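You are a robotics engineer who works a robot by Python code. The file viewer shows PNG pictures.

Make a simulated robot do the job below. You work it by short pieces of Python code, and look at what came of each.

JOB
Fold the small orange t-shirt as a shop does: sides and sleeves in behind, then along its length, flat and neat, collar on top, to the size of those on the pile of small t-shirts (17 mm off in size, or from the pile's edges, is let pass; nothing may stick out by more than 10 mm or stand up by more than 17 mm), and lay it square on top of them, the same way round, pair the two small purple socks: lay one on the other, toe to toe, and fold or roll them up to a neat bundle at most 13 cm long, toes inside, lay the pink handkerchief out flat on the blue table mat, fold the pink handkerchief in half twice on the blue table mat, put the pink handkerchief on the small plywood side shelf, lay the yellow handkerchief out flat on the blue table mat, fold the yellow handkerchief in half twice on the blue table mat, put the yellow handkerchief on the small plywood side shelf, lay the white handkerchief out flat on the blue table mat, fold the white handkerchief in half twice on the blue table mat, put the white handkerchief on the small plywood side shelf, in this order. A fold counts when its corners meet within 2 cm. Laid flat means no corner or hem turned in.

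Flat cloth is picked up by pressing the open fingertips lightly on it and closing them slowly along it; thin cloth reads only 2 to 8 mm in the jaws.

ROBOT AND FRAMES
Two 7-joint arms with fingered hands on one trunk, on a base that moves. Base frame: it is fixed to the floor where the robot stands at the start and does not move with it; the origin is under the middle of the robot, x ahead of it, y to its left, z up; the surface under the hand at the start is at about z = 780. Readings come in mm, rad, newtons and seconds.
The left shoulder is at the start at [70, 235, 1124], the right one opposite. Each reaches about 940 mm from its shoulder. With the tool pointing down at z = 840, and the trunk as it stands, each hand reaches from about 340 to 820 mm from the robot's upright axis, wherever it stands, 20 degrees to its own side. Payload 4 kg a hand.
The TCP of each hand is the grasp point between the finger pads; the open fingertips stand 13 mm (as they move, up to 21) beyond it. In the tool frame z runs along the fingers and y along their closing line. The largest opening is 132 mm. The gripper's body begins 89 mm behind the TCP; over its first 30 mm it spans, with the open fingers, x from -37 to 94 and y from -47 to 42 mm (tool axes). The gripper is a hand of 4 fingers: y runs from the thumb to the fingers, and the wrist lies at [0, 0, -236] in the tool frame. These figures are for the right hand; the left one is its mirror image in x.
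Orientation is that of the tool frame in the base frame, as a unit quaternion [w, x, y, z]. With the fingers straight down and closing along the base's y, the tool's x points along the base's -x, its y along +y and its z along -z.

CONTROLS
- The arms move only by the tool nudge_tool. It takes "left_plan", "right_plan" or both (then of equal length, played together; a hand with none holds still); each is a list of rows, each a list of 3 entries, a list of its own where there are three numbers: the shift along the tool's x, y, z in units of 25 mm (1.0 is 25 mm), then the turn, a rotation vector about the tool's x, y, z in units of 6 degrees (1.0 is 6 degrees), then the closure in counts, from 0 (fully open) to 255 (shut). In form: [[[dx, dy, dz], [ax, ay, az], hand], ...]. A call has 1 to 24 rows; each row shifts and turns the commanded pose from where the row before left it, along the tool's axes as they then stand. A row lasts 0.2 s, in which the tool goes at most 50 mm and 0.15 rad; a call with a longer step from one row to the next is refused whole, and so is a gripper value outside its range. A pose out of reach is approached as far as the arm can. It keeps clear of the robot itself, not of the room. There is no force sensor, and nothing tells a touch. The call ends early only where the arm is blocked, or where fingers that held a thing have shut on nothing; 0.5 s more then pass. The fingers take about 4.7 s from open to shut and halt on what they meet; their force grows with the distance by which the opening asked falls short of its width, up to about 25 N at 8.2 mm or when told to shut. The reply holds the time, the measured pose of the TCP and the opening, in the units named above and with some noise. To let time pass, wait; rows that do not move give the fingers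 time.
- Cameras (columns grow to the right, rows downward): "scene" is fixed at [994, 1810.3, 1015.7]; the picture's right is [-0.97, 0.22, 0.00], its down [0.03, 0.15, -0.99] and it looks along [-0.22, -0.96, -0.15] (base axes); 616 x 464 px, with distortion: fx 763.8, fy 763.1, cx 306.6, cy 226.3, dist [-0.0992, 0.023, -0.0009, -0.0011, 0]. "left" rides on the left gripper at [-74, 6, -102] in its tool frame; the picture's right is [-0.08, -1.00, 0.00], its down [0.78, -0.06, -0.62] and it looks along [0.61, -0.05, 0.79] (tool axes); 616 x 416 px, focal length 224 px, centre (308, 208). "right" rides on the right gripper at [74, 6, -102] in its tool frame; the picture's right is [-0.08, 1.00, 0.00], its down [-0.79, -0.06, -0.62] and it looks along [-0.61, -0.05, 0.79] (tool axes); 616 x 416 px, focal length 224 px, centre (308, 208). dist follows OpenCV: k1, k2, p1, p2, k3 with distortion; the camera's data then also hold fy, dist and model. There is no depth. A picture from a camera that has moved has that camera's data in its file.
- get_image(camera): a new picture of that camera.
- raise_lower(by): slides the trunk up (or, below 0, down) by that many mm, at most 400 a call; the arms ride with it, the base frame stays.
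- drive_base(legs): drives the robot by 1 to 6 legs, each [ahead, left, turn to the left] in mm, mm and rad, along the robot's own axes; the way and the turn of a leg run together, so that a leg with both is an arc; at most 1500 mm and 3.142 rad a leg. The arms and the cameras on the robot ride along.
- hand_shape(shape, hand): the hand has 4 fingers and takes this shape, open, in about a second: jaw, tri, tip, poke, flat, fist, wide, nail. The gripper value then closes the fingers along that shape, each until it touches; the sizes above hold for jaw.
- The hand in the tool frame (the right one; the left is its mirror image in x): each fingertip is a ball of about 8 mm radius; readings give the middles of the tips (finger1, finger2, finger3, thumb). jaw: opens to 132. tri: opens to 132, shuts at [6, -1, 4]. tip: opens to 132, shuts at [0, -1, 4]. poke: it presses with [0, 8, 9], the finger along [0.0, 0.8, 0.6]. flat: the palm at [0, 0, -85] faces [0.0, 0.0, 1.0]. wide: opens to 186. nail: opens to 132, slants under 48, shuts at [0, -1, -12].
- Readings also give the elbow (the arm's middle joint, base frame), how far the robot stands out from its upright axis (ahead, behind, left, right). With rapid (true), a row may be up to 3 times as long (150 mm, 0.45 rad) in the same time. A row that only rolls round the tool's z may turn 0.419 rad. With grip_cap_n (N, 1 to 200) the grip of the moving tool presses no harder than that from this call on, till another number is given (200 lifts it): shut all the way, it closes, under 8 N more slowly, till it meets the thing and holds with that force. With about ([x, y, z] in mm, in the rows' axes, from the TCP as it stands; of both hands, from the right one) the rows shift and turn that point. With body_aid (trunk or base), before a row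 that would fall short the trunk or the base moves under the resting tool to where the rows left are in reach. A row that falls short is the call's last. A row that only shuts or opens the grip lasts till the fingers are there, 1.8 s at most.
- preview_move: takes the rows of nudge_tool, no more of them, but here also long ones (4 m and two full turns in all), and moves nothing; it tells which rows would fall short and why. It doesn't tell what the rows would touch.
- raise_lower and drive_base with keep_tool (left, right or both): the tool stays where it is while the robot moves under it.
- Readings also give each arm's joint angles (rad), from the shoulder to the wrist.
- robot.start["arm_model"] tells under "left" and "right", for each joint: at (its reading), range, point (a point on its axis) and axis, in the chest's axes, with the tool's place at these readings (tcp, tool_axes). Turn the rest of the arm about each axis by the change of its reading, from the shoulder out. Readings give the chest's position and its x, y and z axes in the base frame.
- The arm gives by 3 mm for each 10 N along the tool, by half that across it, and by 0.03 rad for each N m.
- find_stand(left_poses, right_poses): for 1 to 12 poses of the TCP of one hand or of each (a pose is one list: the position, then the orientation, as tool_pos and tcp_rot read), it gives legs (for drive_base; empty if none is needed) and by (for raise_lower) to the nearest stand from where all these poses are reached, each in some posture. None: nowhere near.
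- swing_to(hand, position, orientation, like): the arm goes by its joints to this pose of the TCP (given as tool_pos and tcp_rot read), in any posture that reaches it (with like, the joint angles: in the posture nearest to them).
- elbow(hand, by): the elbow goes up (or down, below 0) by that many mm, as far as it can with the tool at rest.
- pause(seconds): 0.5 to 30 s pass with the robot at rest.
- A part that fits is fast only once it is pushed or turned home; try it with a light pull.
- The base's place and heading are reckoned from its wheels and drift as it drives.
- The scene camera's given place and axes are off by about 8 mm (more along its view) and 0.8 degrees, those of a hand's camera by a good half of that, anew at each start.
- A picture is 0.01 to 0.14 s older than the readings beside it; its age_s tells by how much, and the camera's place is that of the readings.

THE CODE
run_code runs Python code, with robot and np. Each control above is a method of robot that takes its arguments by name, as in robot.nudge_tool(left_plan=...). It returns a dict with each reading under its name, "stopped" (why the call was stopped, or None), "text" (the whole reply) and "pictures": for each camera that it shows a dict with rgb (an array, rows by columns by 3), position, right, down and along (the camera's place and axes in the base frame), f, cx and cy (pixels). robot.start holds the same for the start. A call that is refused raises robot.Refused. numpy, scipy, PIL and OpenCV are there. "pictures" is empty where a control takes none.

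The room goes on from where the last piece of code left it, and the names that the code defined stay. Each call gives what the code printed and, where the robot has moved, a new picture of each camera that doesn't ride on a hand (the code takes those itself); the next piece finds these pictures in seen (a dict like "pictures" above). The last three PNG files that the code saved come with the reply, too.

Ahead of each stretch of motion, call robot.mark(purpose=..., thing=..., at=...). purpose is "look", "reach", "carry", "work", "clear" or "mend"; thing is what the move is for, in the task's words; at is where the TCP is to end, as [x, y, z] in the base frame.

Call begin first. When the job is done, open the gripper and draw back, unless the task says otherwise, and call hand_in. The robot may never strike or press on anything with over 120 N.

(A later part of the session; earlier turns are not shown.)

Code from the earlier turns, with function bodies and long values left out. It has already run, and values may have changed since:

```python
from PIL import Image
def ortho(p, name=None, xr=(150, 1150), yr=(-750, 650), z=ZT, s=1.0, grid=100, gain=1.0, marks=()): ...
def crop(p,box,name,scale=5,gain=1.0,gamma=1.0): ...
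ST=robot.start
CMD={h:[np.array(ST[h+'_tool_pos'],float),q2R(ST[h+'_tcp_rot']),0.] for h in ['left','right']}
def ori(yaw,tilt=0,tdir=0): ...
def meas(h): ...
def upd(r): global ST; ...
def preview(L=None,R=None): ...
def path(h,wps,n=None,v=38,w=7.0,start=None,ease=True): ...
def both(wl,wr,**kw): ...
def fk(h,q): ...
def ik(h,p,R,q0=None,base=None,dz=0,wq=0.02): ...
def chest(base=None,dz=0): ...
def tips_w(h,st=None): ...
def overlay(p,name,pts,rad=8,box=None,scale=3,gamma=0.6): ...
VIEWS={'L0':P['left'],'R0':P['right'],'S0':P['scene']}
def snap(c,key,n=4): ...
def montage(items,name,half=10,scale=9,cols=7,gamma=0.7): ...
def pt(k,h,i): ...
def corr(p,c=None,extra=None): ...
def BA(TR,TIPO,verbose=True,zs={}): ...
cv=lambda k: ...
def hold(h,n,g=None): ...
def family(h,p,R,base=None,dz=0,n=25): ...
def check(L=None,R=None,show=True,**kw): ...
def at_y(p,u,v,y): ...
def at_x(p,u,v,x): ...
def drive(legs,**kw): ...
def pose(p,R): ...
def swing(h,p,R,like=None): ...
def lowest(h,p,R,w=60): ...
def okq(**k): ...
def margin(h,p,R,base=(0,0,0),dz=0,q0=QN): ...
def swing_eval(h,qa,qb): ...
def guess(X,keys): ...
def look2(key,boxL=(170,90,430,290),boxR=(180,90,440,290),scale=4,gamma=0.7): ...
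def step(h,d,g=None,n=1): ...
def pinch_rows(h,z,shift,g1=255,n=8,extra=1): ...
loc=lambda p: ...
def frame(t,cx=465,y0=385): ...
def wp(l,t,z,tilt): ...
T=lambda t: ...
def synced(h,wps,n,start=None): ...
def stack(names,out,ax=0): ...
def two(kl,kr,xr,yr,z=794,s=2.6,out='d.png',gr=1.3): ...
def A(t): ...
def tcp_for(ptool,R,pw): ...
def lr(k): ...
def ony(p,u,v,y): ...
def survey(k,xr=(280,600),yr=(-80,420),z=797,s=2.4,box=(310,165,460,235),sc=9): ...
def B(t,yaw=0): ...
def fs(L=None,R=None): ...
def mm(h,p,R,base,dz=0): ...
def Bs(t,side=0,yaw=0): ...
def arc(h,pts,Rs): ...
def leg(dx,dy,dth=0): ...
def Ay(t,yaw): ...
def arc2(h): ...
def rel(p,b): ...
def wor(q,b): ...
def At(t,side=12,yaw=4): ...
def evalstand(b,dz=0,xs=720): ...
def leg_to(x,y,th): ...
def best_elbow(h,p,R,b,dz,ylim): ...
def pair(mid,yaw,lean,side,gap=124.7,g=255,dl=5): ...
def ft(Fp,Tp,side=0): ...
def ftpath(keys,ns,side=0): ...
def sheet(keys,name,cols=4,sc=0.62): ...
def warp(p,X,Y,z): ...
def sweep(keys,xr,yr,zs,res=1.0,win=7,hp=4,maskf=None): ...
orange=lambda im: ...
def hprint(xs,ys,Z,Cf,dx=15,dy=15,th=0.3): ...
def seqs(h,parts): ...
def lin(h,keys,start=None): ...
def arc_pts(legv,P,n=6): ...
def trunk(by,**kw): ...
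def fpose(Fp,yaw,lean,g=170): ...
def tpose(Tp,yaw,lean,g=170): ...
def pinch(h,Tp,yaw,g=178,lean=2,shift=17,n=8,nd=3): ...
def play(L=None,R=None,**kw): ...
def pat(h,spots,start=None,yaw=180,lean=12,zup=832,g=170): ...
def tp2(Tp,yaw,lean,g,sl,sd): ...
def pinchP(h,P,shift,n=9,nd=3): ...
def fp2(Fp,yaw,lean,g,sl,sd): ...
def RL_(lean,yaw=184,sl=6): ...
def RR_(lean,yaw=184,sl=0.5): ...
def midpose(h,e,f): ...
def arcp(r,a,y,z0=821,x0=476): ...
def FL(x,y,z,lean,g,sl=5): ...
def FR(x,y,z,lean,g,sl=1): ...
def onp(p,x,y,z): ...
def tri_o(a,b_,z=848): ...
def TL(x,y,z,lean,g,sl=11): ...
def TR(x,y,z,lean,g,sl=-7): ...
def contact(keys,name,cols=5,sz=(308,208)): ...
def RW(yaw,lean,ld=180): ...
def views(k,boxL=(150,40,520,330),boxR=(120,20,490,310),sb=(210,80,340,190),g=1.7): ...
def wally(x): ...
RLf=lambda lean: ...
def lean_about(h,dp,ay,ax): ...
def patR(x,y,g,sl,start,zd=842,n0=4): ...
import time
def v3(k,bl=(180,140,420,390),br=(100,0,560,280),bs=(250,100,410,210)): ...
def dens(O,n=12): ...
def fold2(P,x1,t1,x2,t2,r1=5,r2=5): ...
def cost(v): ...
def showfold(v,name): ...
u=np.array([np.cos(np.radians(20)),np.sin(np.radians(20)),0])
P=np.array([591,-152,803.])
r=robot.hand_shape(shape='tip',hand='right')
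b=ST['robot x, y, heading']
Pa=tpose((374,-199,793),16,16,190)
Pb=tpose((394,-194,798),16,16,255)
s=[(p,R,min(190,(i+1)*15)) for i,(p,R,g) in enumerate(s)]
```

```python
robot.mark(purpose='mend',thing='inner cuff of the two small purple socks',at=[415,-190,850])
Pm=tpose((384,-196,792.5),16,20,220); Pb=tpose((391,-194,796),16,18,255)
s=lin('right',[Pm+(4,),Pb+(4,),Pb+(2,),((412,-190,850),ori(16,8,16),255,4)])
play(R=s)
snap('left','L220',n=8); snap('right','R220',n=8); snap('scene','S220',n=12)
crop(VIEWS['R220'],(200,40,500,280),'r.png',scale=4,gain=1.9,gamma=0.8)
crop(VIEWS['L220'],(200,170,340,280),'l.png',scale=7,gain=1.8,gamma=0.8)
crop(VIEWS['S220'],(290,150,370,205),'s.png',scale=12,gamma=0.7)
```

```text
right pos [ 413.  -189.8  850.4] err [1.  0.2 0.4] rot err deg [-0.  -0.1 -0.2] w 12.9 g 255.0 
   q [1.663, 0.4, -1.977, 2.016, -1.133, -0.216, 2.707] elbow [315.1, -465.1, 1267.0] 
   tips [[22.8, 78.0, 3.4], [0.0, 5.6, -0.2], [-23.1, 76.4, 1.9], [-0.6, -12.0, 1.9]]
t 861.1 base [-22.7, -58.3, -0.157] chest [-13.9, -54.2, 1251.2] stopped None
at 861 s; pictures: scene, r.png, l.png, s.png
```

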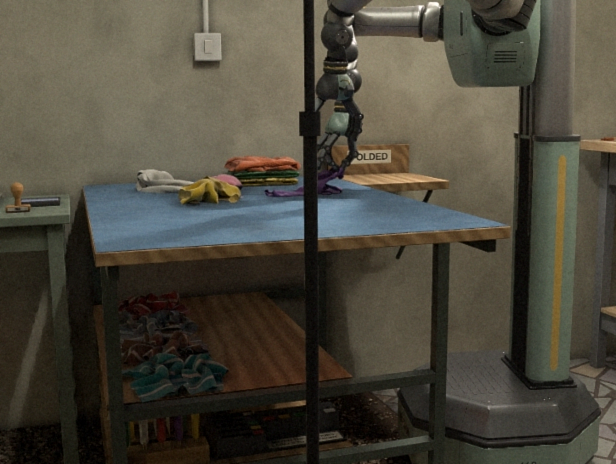

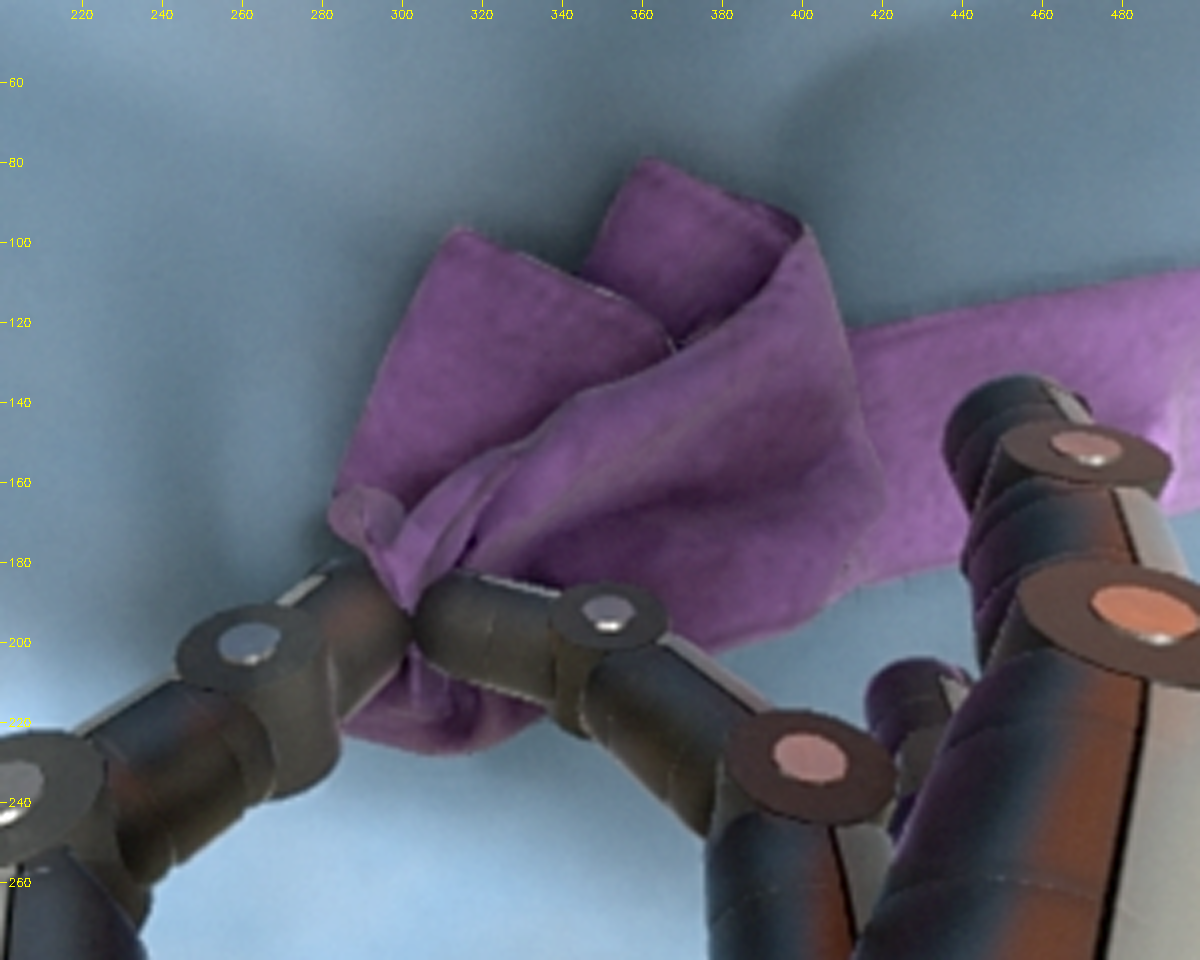

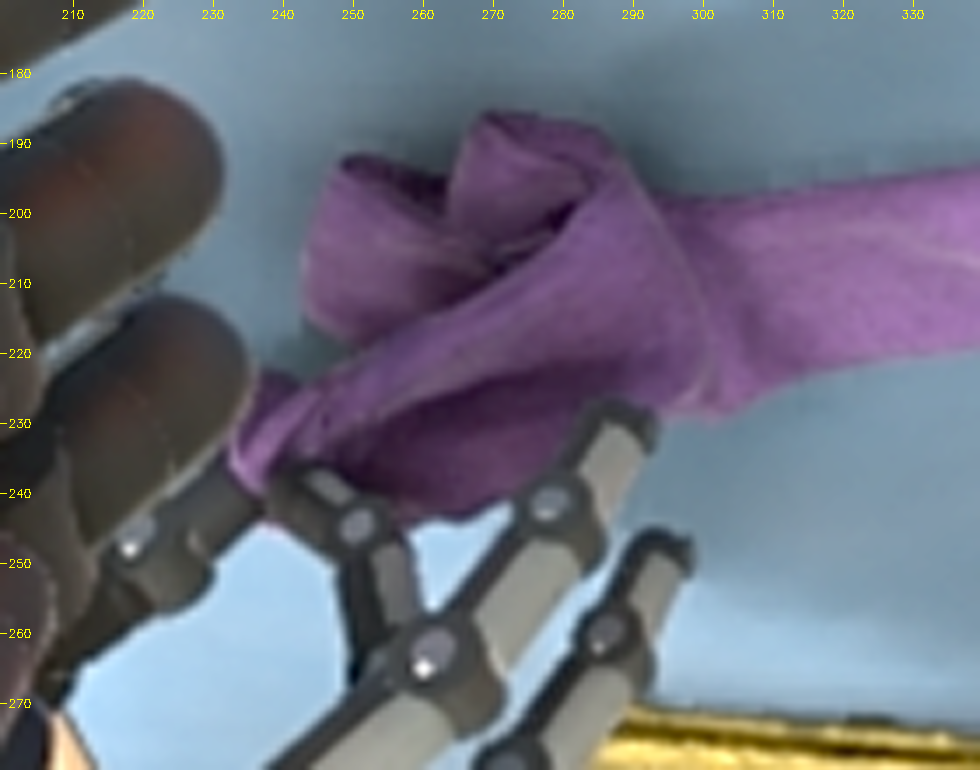

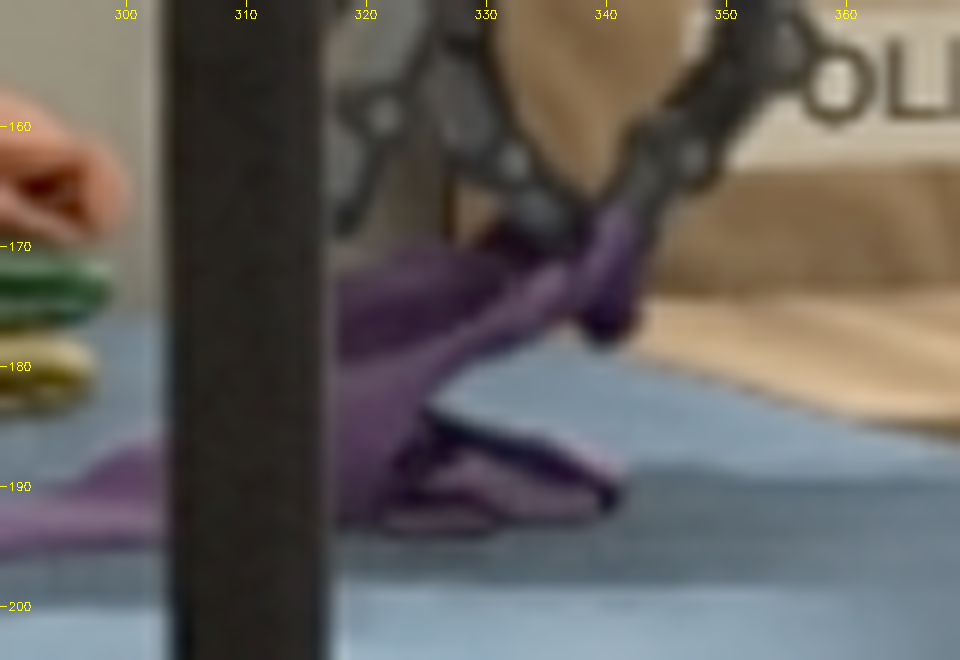

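```python
robot.mark(purpose='mend',thing='second small purple sock',at=[490,-200,1115])
play(R=path('right',[((470,-185,915),ori(16,4,16),255),((520,-185,1000),ori(14,4,190),255),((500,-205,1115),ori(10,12,190),255)],n=13))
time.sleep(2.5)
snap('left','L221',n=3); snap('right','R221',n=3); snap('scene','S221',n=3)
time.sleep(1)
snap('left','L221',n=6); snap('right','R221',n=6); snap('scene','S221',n=8)
crop(VIEWS['R221'],(180,0,460,240),'r.png',scale=4,gain=1.9,gamma=0.8)
crop(VIEWS['L221'],(200,150,400,390),'l.png',scale=4.5,gain=1.8,gamma=0.8)
crop(VIEWS['S221'],(240,50,380,205),'s.png',scale=6,gamma=0.7)
```

```text
right pos [ 500.2 -204.2 1115.3] err [0.2 0.8 0.3] rot err deg [-0.1  0.1  0. ] w 12.9 g 255 
   q [2.314, 0.023, -2.281, 1.374, -1.258, 1.012, 2.37] elbow [275.1, -331.9, 1467.0] 
   tips [[22.8, 78.0, 3.4], [0.0, 5.6, -0.2], [-23.1, 76.4, 1.9], [-0.6, -12.0, 1.9]]
t 864.9 base [-22.7, -58.3, -0.157] chest [-13.6, -53.8, 1249.0] stopped None
at 868 s; pictures: scene, r.png, l.png, s.png
```

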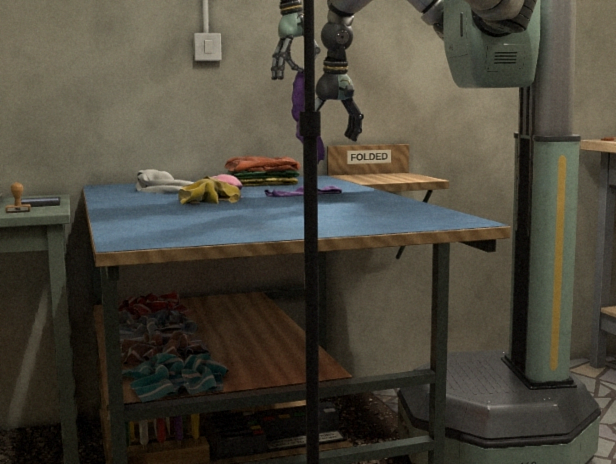

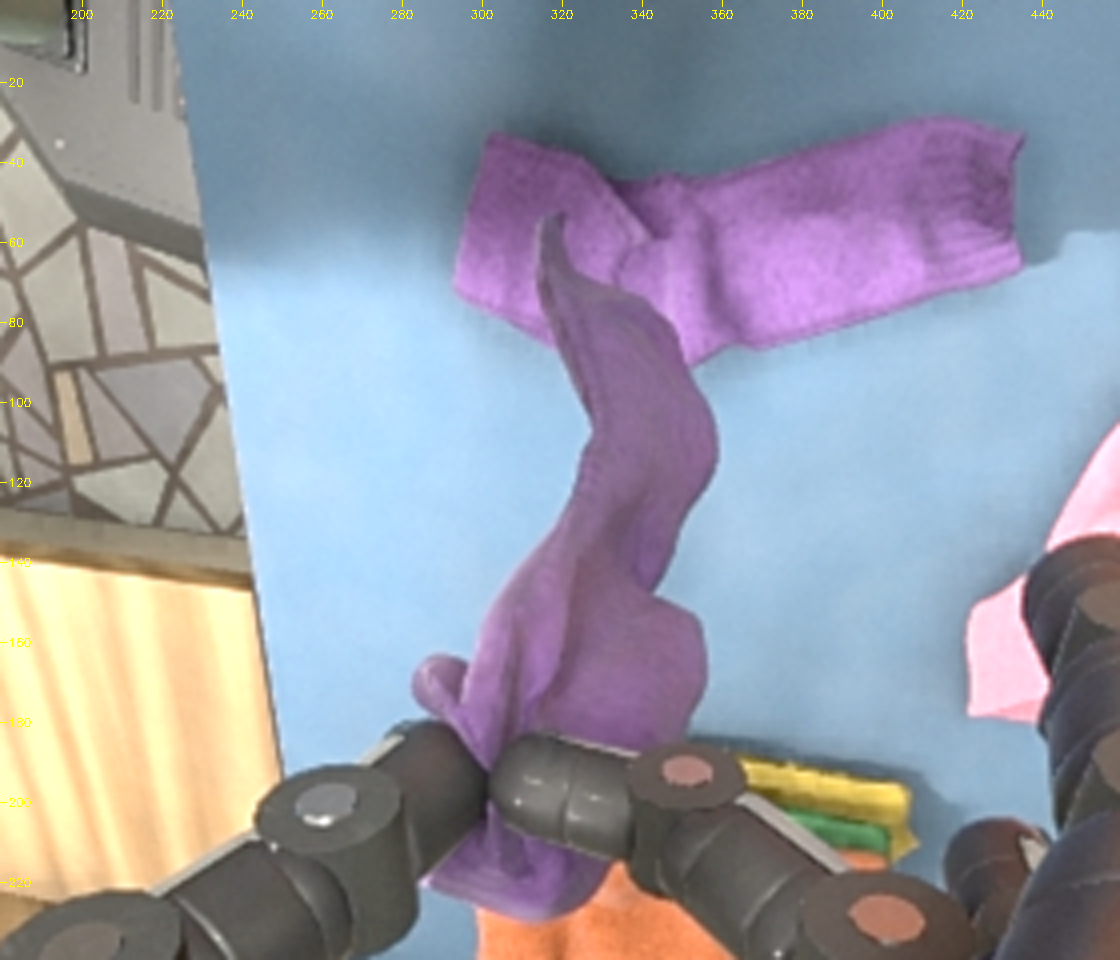

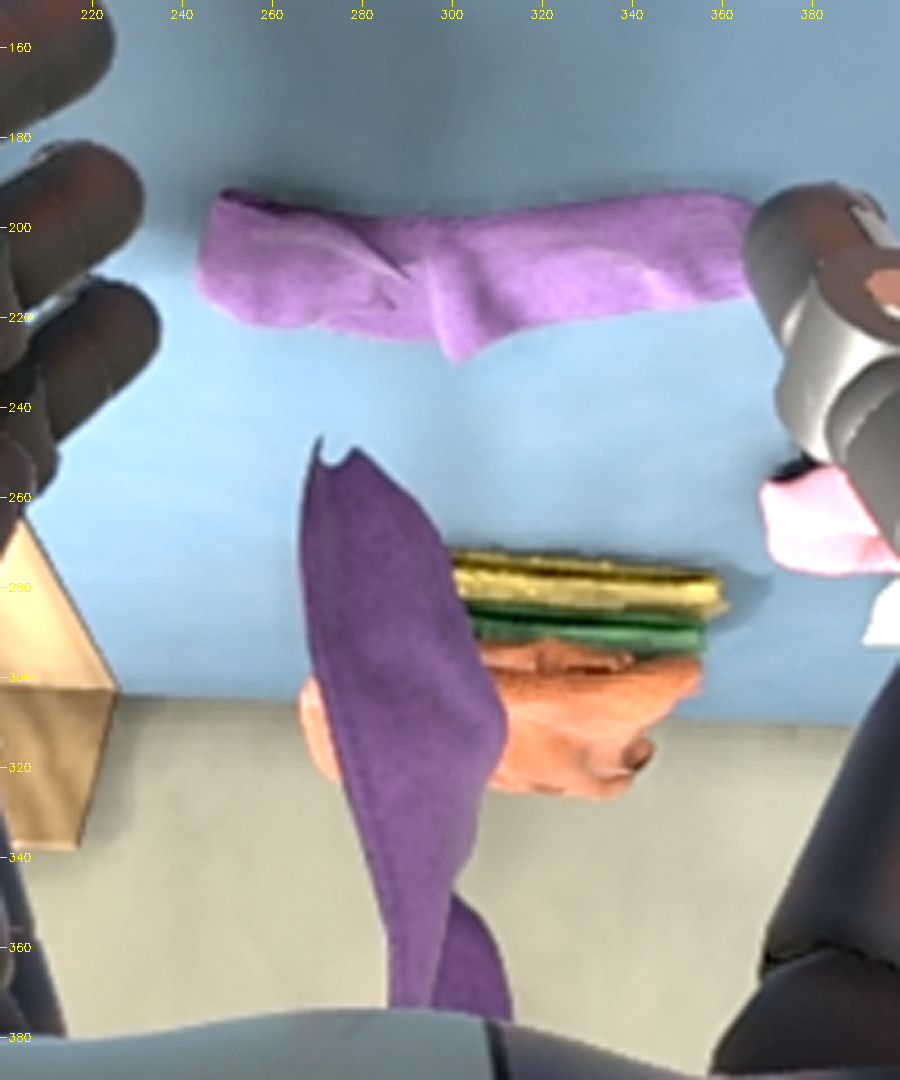

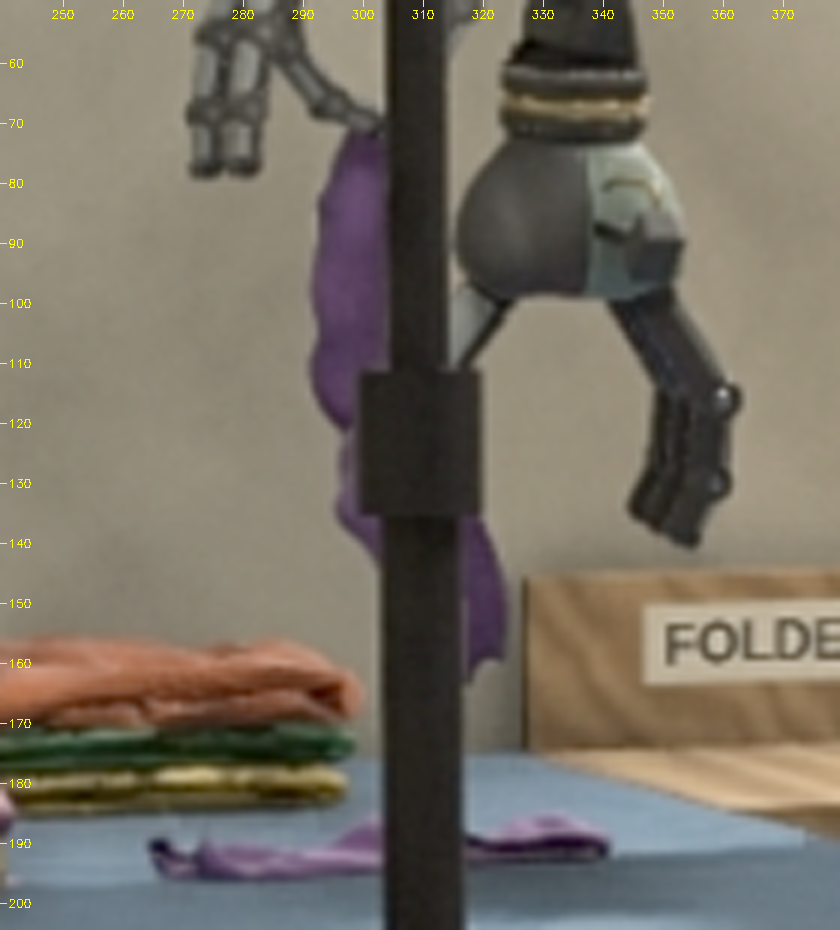

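```python
robot.mark(purpose='mend',thing='toe of the first small purple sock',at=[478,-160,880])
l=path('left',[((478,-160,880),ori(168),170)],n=9); r=path('right',[((570,-400,1150),ori(10,6,190),255)],n=9)
print(check(L=l,R=r))
play(L=l,R=r)
time.sleep(2.0)
snap('left','L222',n=8); snap('right','R222',n=4); snap('scene','S222',n=8)
ortho(cv('L222'),'a.png',z=797,xr=(390,640),yr=(-260,-90),s=5,grid=20,gain=1.7)
crop(VIEWS['R222'],(200,20,440,240),'r.png',scale=4.5,gain=1.9,gamma=0.8)
crop(VIEWS['S222'],(220,40,360,205),'s.png',scale=6,gamma=0.7)
```

```text
right hand would fall short: row 9 (row 9: joint 3, 5 at its end (1 is at the shoulder); short by 11.0 mm and 0.0 rad; another posture of the arm reaches the last pose; with body_aid the robot looks for a place from which the rows are in reach)
False
right hand would fall short: row 9 (row 9: joint 3, 5 at its end (1 is at the shoulder); short by 11.0 mm and 0.0 rad; another posture of the arm reaches the last pose; with body_aid the robot looks for a place from which the rows are in reach)
Traceback (most recent call last):
  File "code372", line 4, in <module>
    play(L=l,R=r)
    ~~~~^^^^^^^^^
  File "code184", line 12, in play
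    return _play0(L=O.get('left'),R=O.get('right'),**kw)
  File "code12", line 16, in play
    raise RuntimeError('not run: preview fails at chunk %d'%i)
RuntimeError: not run: preview fails at chunk 0
at 868 s; pictures: scene
```

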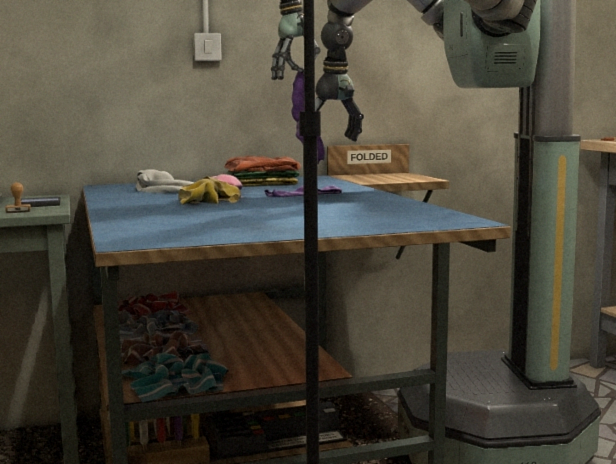

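```python
for P,R_ in [((585,-345,1110),ori(10,0,0)),((585,-345,1105),ori(10,6,10)),((400,-365,1115),ori(10,10,190))]:
    r=path('right',[(P,R_,255)],n=8)
    if check(L=l,R=r): break
print(P)
play(L=l,R=r)
time.sleep(2.0)
snap('left','L222',n=8); snap('right','R222',n=4); snap('scene','S222',n=8)
ortho(cv('L222'),'a.png',z=797,xr=(390,640),yr=(-260,-90),s=5,grid=20,gain=1.7)
crop(VIEWS['R222'],(200,20,440,240),'r.png',scale=4.5,gain=1.9,gamma=0.8)
crop(VIEWS['S222'],(220,40,360,205),'s.png',scale=6,gamma=0.7)
```

```text
every row is in reach
(585, -345, 1110)
left pos [ 478.8 -161.4  879.9] err [ 0.8 -1.4 -0.1] rot err deg [-0.3 -0.1 -0.1] w 44.4 g 170 
   q [1.772, 0.052, -2.016, 1.548, -1.14, 0.201, -0.122] elbow [420.0, 95.0, 1302.9] 
   tips [[-22.9, 29.4, 5.1], [-0.2, 30.5, 5.1], [23.9, 30.2, 5.7], [-0.9, -31.0, 2.8]]
right pos [ 585.3 -344.3 1110.2] err [0.3 0.7 0.2] rot err deg [-0.1 -0.2  0.3] w 12.9 g 255 
   q [2.264, 0.225, -2.409, 1.241, -1.171, 0.831, 2.129] elbow [272.1, -406.1, 1448.1] 
   tips [[22.8, 78.0, 3.4], [0.0, 5.6, -0.2], [-23.1, 76.4, 1.9], [-0.6, -12.0, 1.9]]
t 870.0 base [-22.7, -58.3, -0.157] chest [-13.7, -55.5, 1249.1] stopped None
at 875 s; pictures: scene, a.png, r.png, s.png
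```

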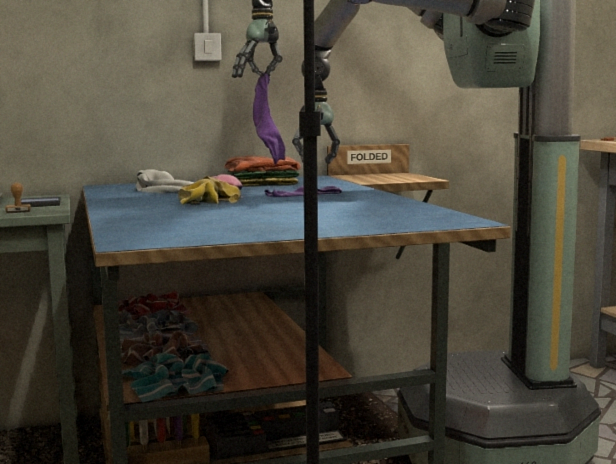

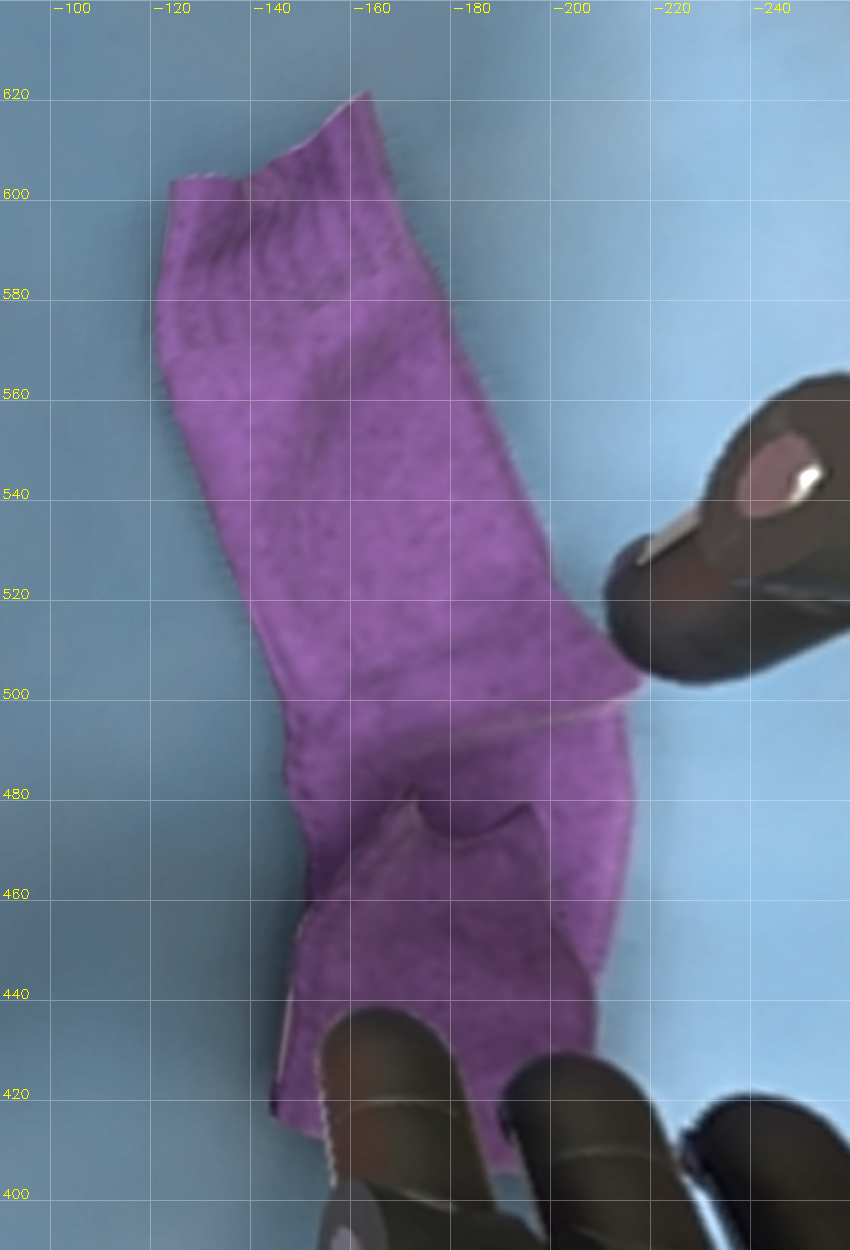

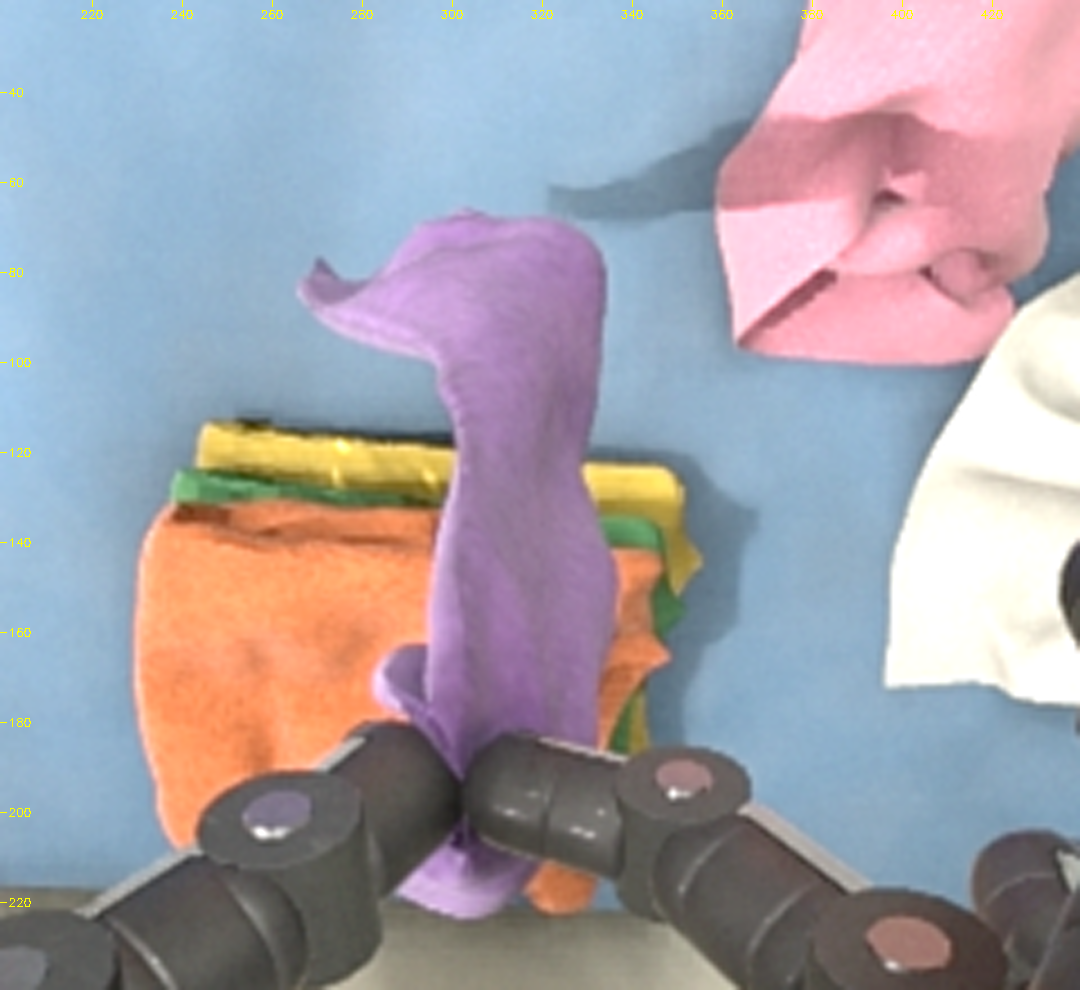

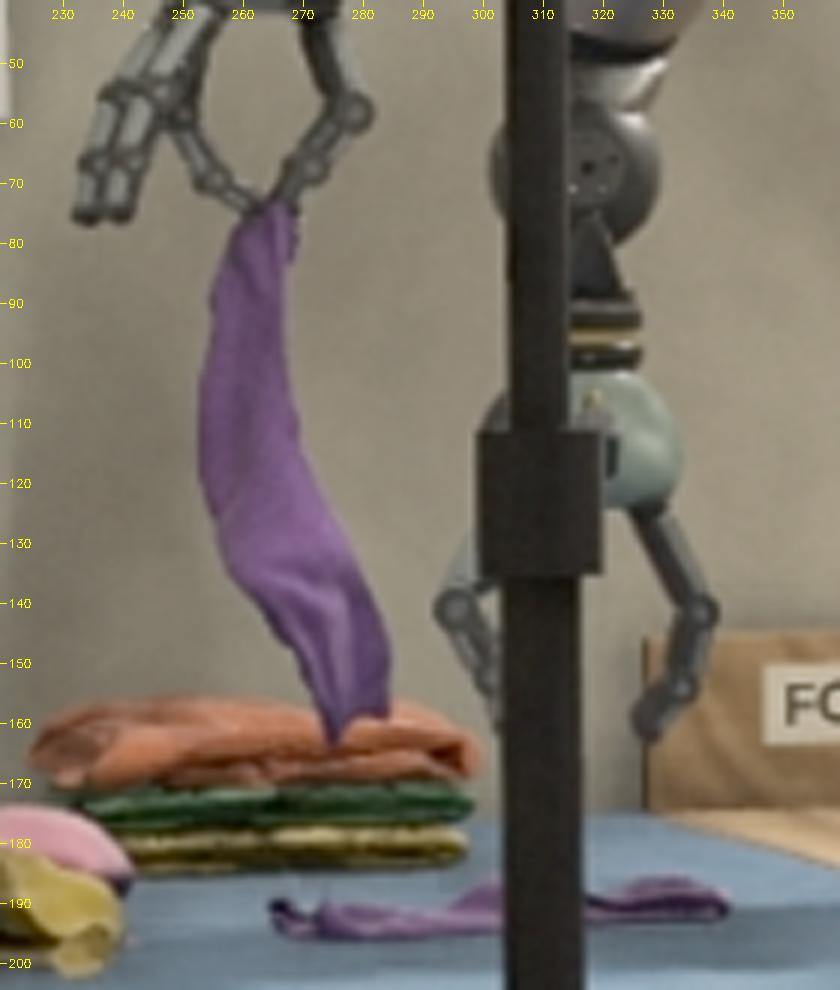

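```python
robot.mark(purpose='mend',thing='toe of the first small purple sock',at=[470,-183,803])
Pa=tpose((485,-185,798),172,4,190); Pb=tpose((476,-184,799),172,3,255)
s=path('left',[(Pa[0]+[0,0,20],Pa[1],190),Pa],n=6); s+=lin('left',[Pb+(8,),Pb+(1,),((455,-180,842),ori(170,0,0),255,4)],start=s[-1])
play(L=s)
snap('left','L223',n=8); snap('scene','S223',n=8)
crop(VIEWS['L223'],(180,40,540,280),'l.png',scale=3.5,gain=1.8,gamma=0.8)
crop(VIEWS['S223'],(255,150,365,205),'s.png',scale=10,gamma=0.7)
```

```text
['stopped in row 18 (left hand): the held thing left the tool; the commanded pose is now the measured one']
STOPPED stopped in row 18 (left hand): the held thing left the tool; the commanded pose is now the measured one
left pos [ 459.7 -181.8  829.5] err [  4.7  -1.8 -12.5] rot err deg [0.2 1.  0.9] w 0.0 g 255.0 
   q [1.672, -0.033, -2.058, 1.463, -1.101, 0.159, -0.059] elbow [417.0, 66.0, 1267.9] 
   tips [[-23.0, 2.3, 3.7], [0.4, 10.0, 5.8], [23.6, 0.9, 4.0], [-0.1, -5.3, 4.1]]
t 879.2 base [-22.7, -58.3, -0.157] chest [-14.1, -55.5, 1249.7] stopped stopped in row 18 (left hand): the held thing left the tool; the commanded pose is now the measured one
Traceback (most recent call last):
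  File "code374", line 4, in <module>
    play(L=s)
    ~~~~^^^^^
  File "code184", line 12, in play
    return _play0(L=O.get('left'),R=O.get('right'),**kw)
  File "code12", line 24, in play
    print('STOPPED',r['stopped']); status(seqs.keys()); sync(seqs.keys()); raise RuntimeError('stopped')
                                                                           ^^^^^^^^^^^^^^^^^^^^^^^^^^^^^
RuntimeError: stopped
at 880 s; pictures: scene
```

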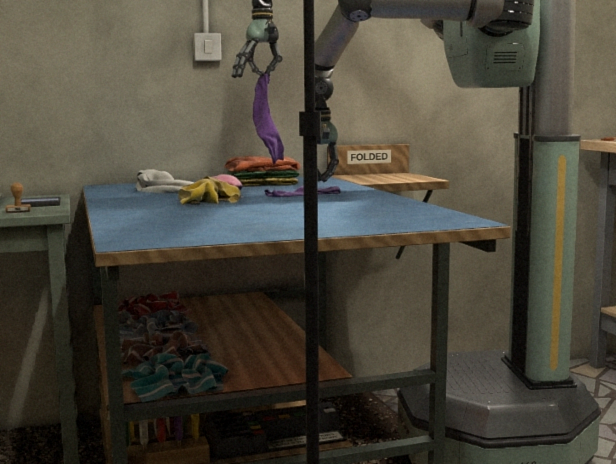

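```python
snap('left','L223',n=8); snap('scene','S223',n=8)
crop(VIEWS['L223'],(180,40,540,280),'l.png',scale=3.5,gain=1.8,gamma=0.8)
ortho(cv('L223'),'a.png',z=797,xr=(390,560),yr=(-250,-110),s=6,grid=20,gain=1.7)
crop(VIEWS['S223'],(255,150,365,205),'s.png',scale=10,gamma=0.7)
```

```text
at 888 s; pictures: l.png, a.png, s.png
```

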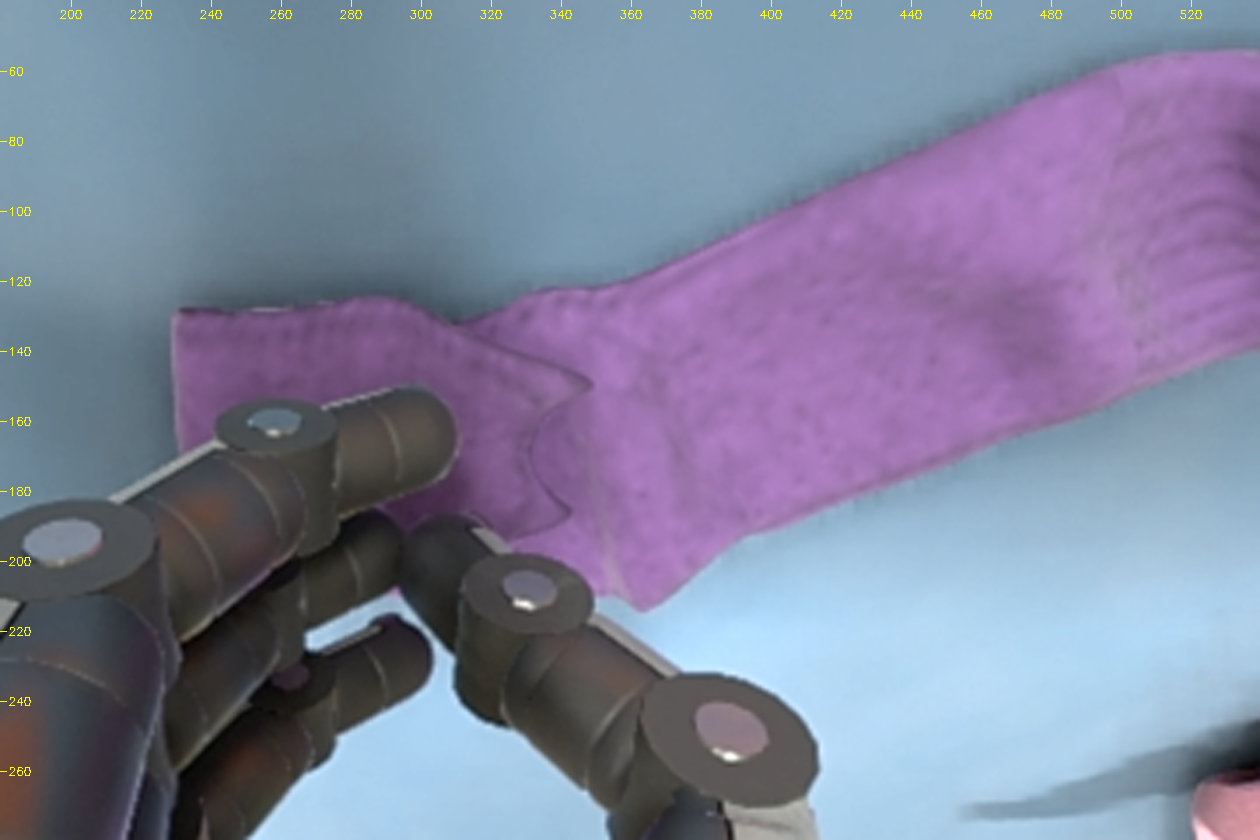

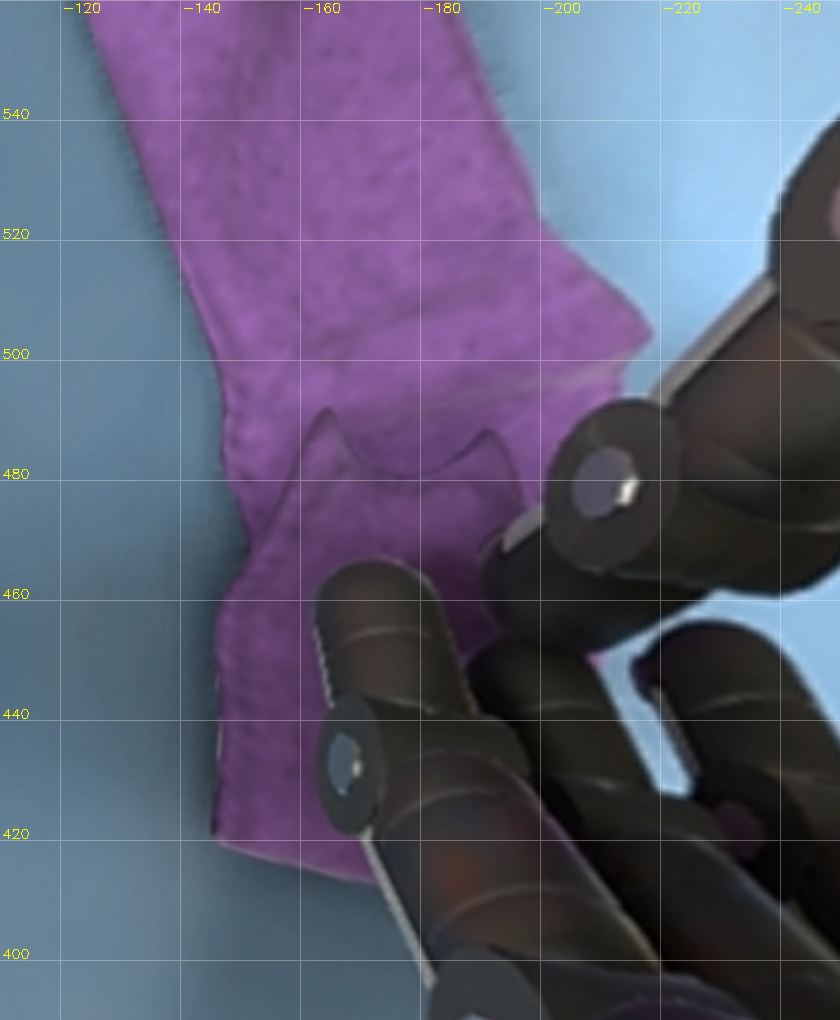

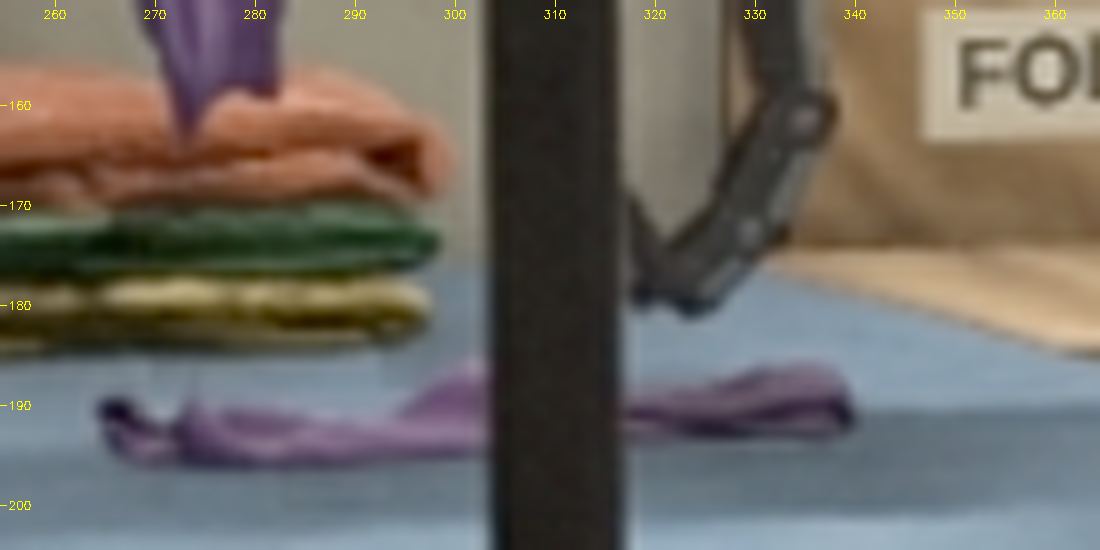

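```python
robot.mark(purpose='mend',thing='toe of the first small purple sock',at=[472,-176,798])
Pa=tpose((482,-177,793),176,6,185); Pb=tpose((480,-177,793.5),176,6,255)
s=lin('left',[(Pa[0]+[0,0,22],Pa[1],185,7),Pa+(3,),Pb+(8,),Pb+(1,)])
play(L=s,quiet=True)
print(tips_w('left'))
play(L=lin('left',[((458,-175,840),ori(172,0,0),255,4)]))
snap('left','L224',n=8); snap('scene','S224',n=8)
crop(VIEWS['L224'],(180,40,540,280),'l.png',scale=3.5,gain=1.8,gamma=0.8)
crop(VIEWS['S224'],(255,150,365,205),'s.png',scale=10,gamma=0.7)
```

```text
[[ 475.5 -153.   799.1]
 [ 455.2 -175.1  795. ]
 [ 470.8 -199.1  799.4]
 [ 472.5 -176.2  801.5]]
left pos [ 458.9 -174.7  839.4] err [ 0.9  0.3 -0.6] rot err deg [ 0.   0.  -0.2] w 0.0 g 255.0 
   q [1.684, 0.002, -2.032, 1.52, -1.121, 0.127, -0.03] elbow [420.2, 78.0, 1273.1] 
   tips [[-23.7, -3.5, -0.5], [0.7, 15.7, 6.9], [23.2, -3.3, 0.4], [0.4, 0.4, -1.4]]
t 894.9 base [-22.7, -58.3, -0.157] chest [-13.8, -55.6, 1249.5] stopped None
at 903 s; pictures: scene, l.png, s.png
```

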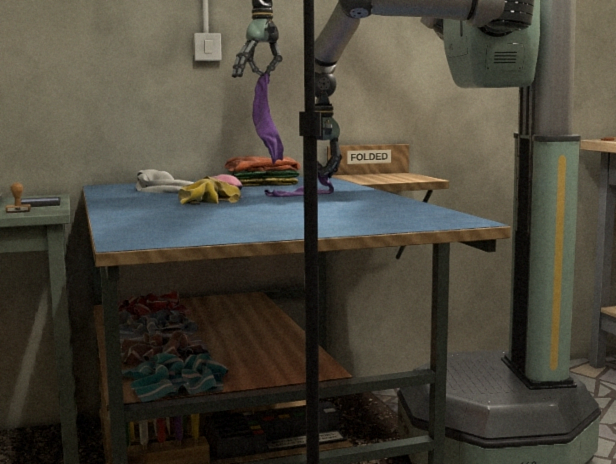

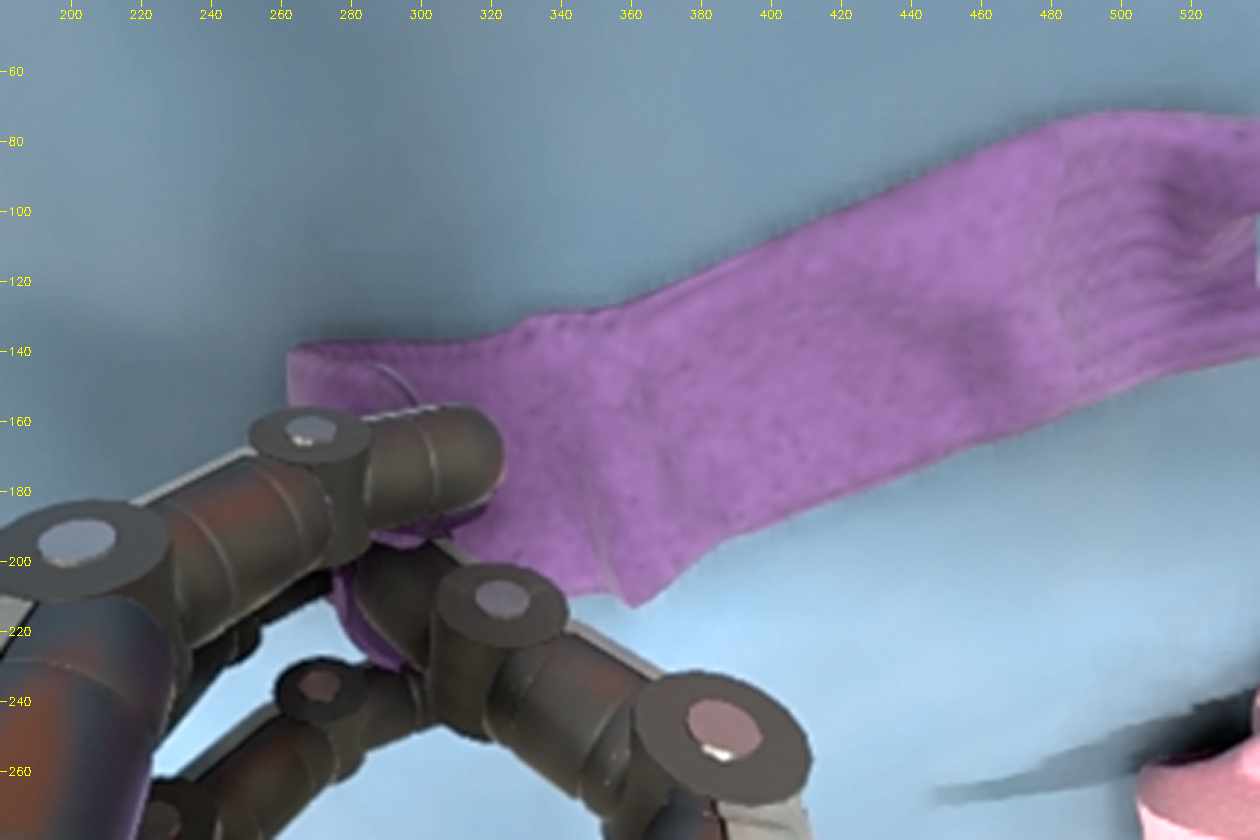

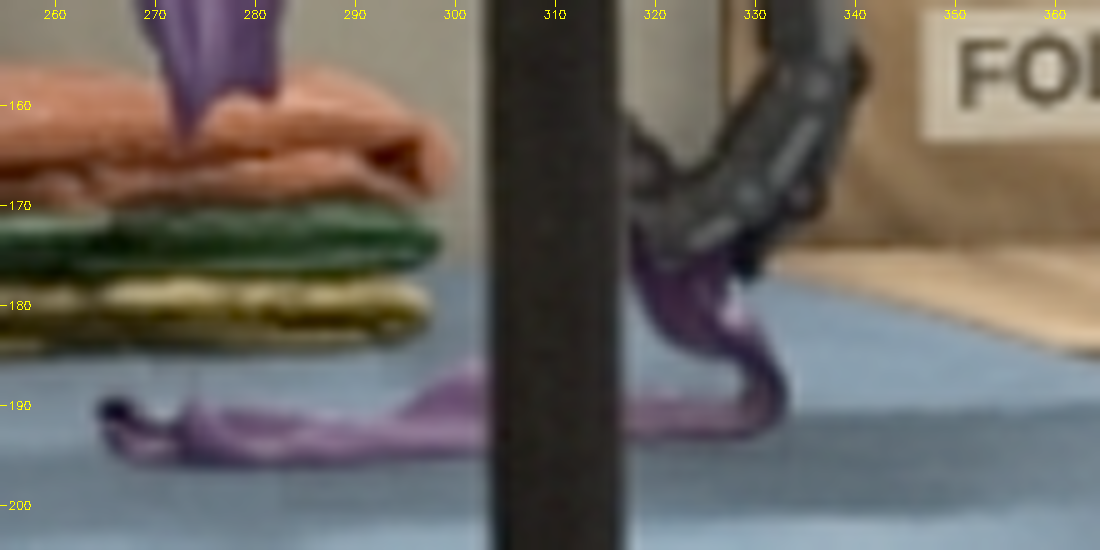

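```python
robot.mark(purpose='mend',thing='toe of the first small purple sock',at=[362,-134,800])
s=path('left',[((425,-166,858),ori(165,4,340),255),((385,-146,836),ori(155,10,335),255),((360,-133,802),ori(150,12,330),255)],n=10)
u=np.array([np.cos(np.radians(150)),np.sin(np.radians(150)),0]); P=np.array([360,-133,802.])
s+=lin('left',[(P+u*8,ori(150,8,330),220,3),(P+u*22+[0,0,3],ori(150,4,330),185,4)],start=s[-1])
s+=path('left',[(P+u*24+[0,0,40],ori(152),185),((420,20,940),ori(178,10,268),70)],n=9,start=s[-1])
play(L=s)
snap('left','L225',n=10); snap('scene','S225',n=8); snap('right','R225',n=4)
ortho(cv('L225'),'a.png',z=790,xr=(290,640),yr=(-260,-60),s=3.5,grid=20,gain=1.7)
crop(VIEWS['L225'],(200,150,440,260),'l.png',scale=5,gain=1.8,gamma=0.8)
crop(VIEWS['S225'],(240,60,390,205),'s.png',scale=6,gamma=0.7)
```

```text
left pos [420.2  20.2 939.4] err [ 0.2  0.2 -0.6] rot err deg [-0.3 -0.1 -0.1] w 94.1 g 70 
   q [1.943, 0.771, -2.016, 2.246, -1.093, 0.086, 0.0] elbow [369.9, 339.0, 1332.1] 
   tips [[-23.9, 54.9, 6.3], [-0.3, 55.9, 6.5], [22.4, 54.9, 6.4], [0.5, -56.6, 4.1]]
t 910.2 base [-22.7, -58.2, -0.157] chest [-13.6, -54.6, 1248.7] stopped None
at 911 s; pictures: scene, a.png, l.png, s.png
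```

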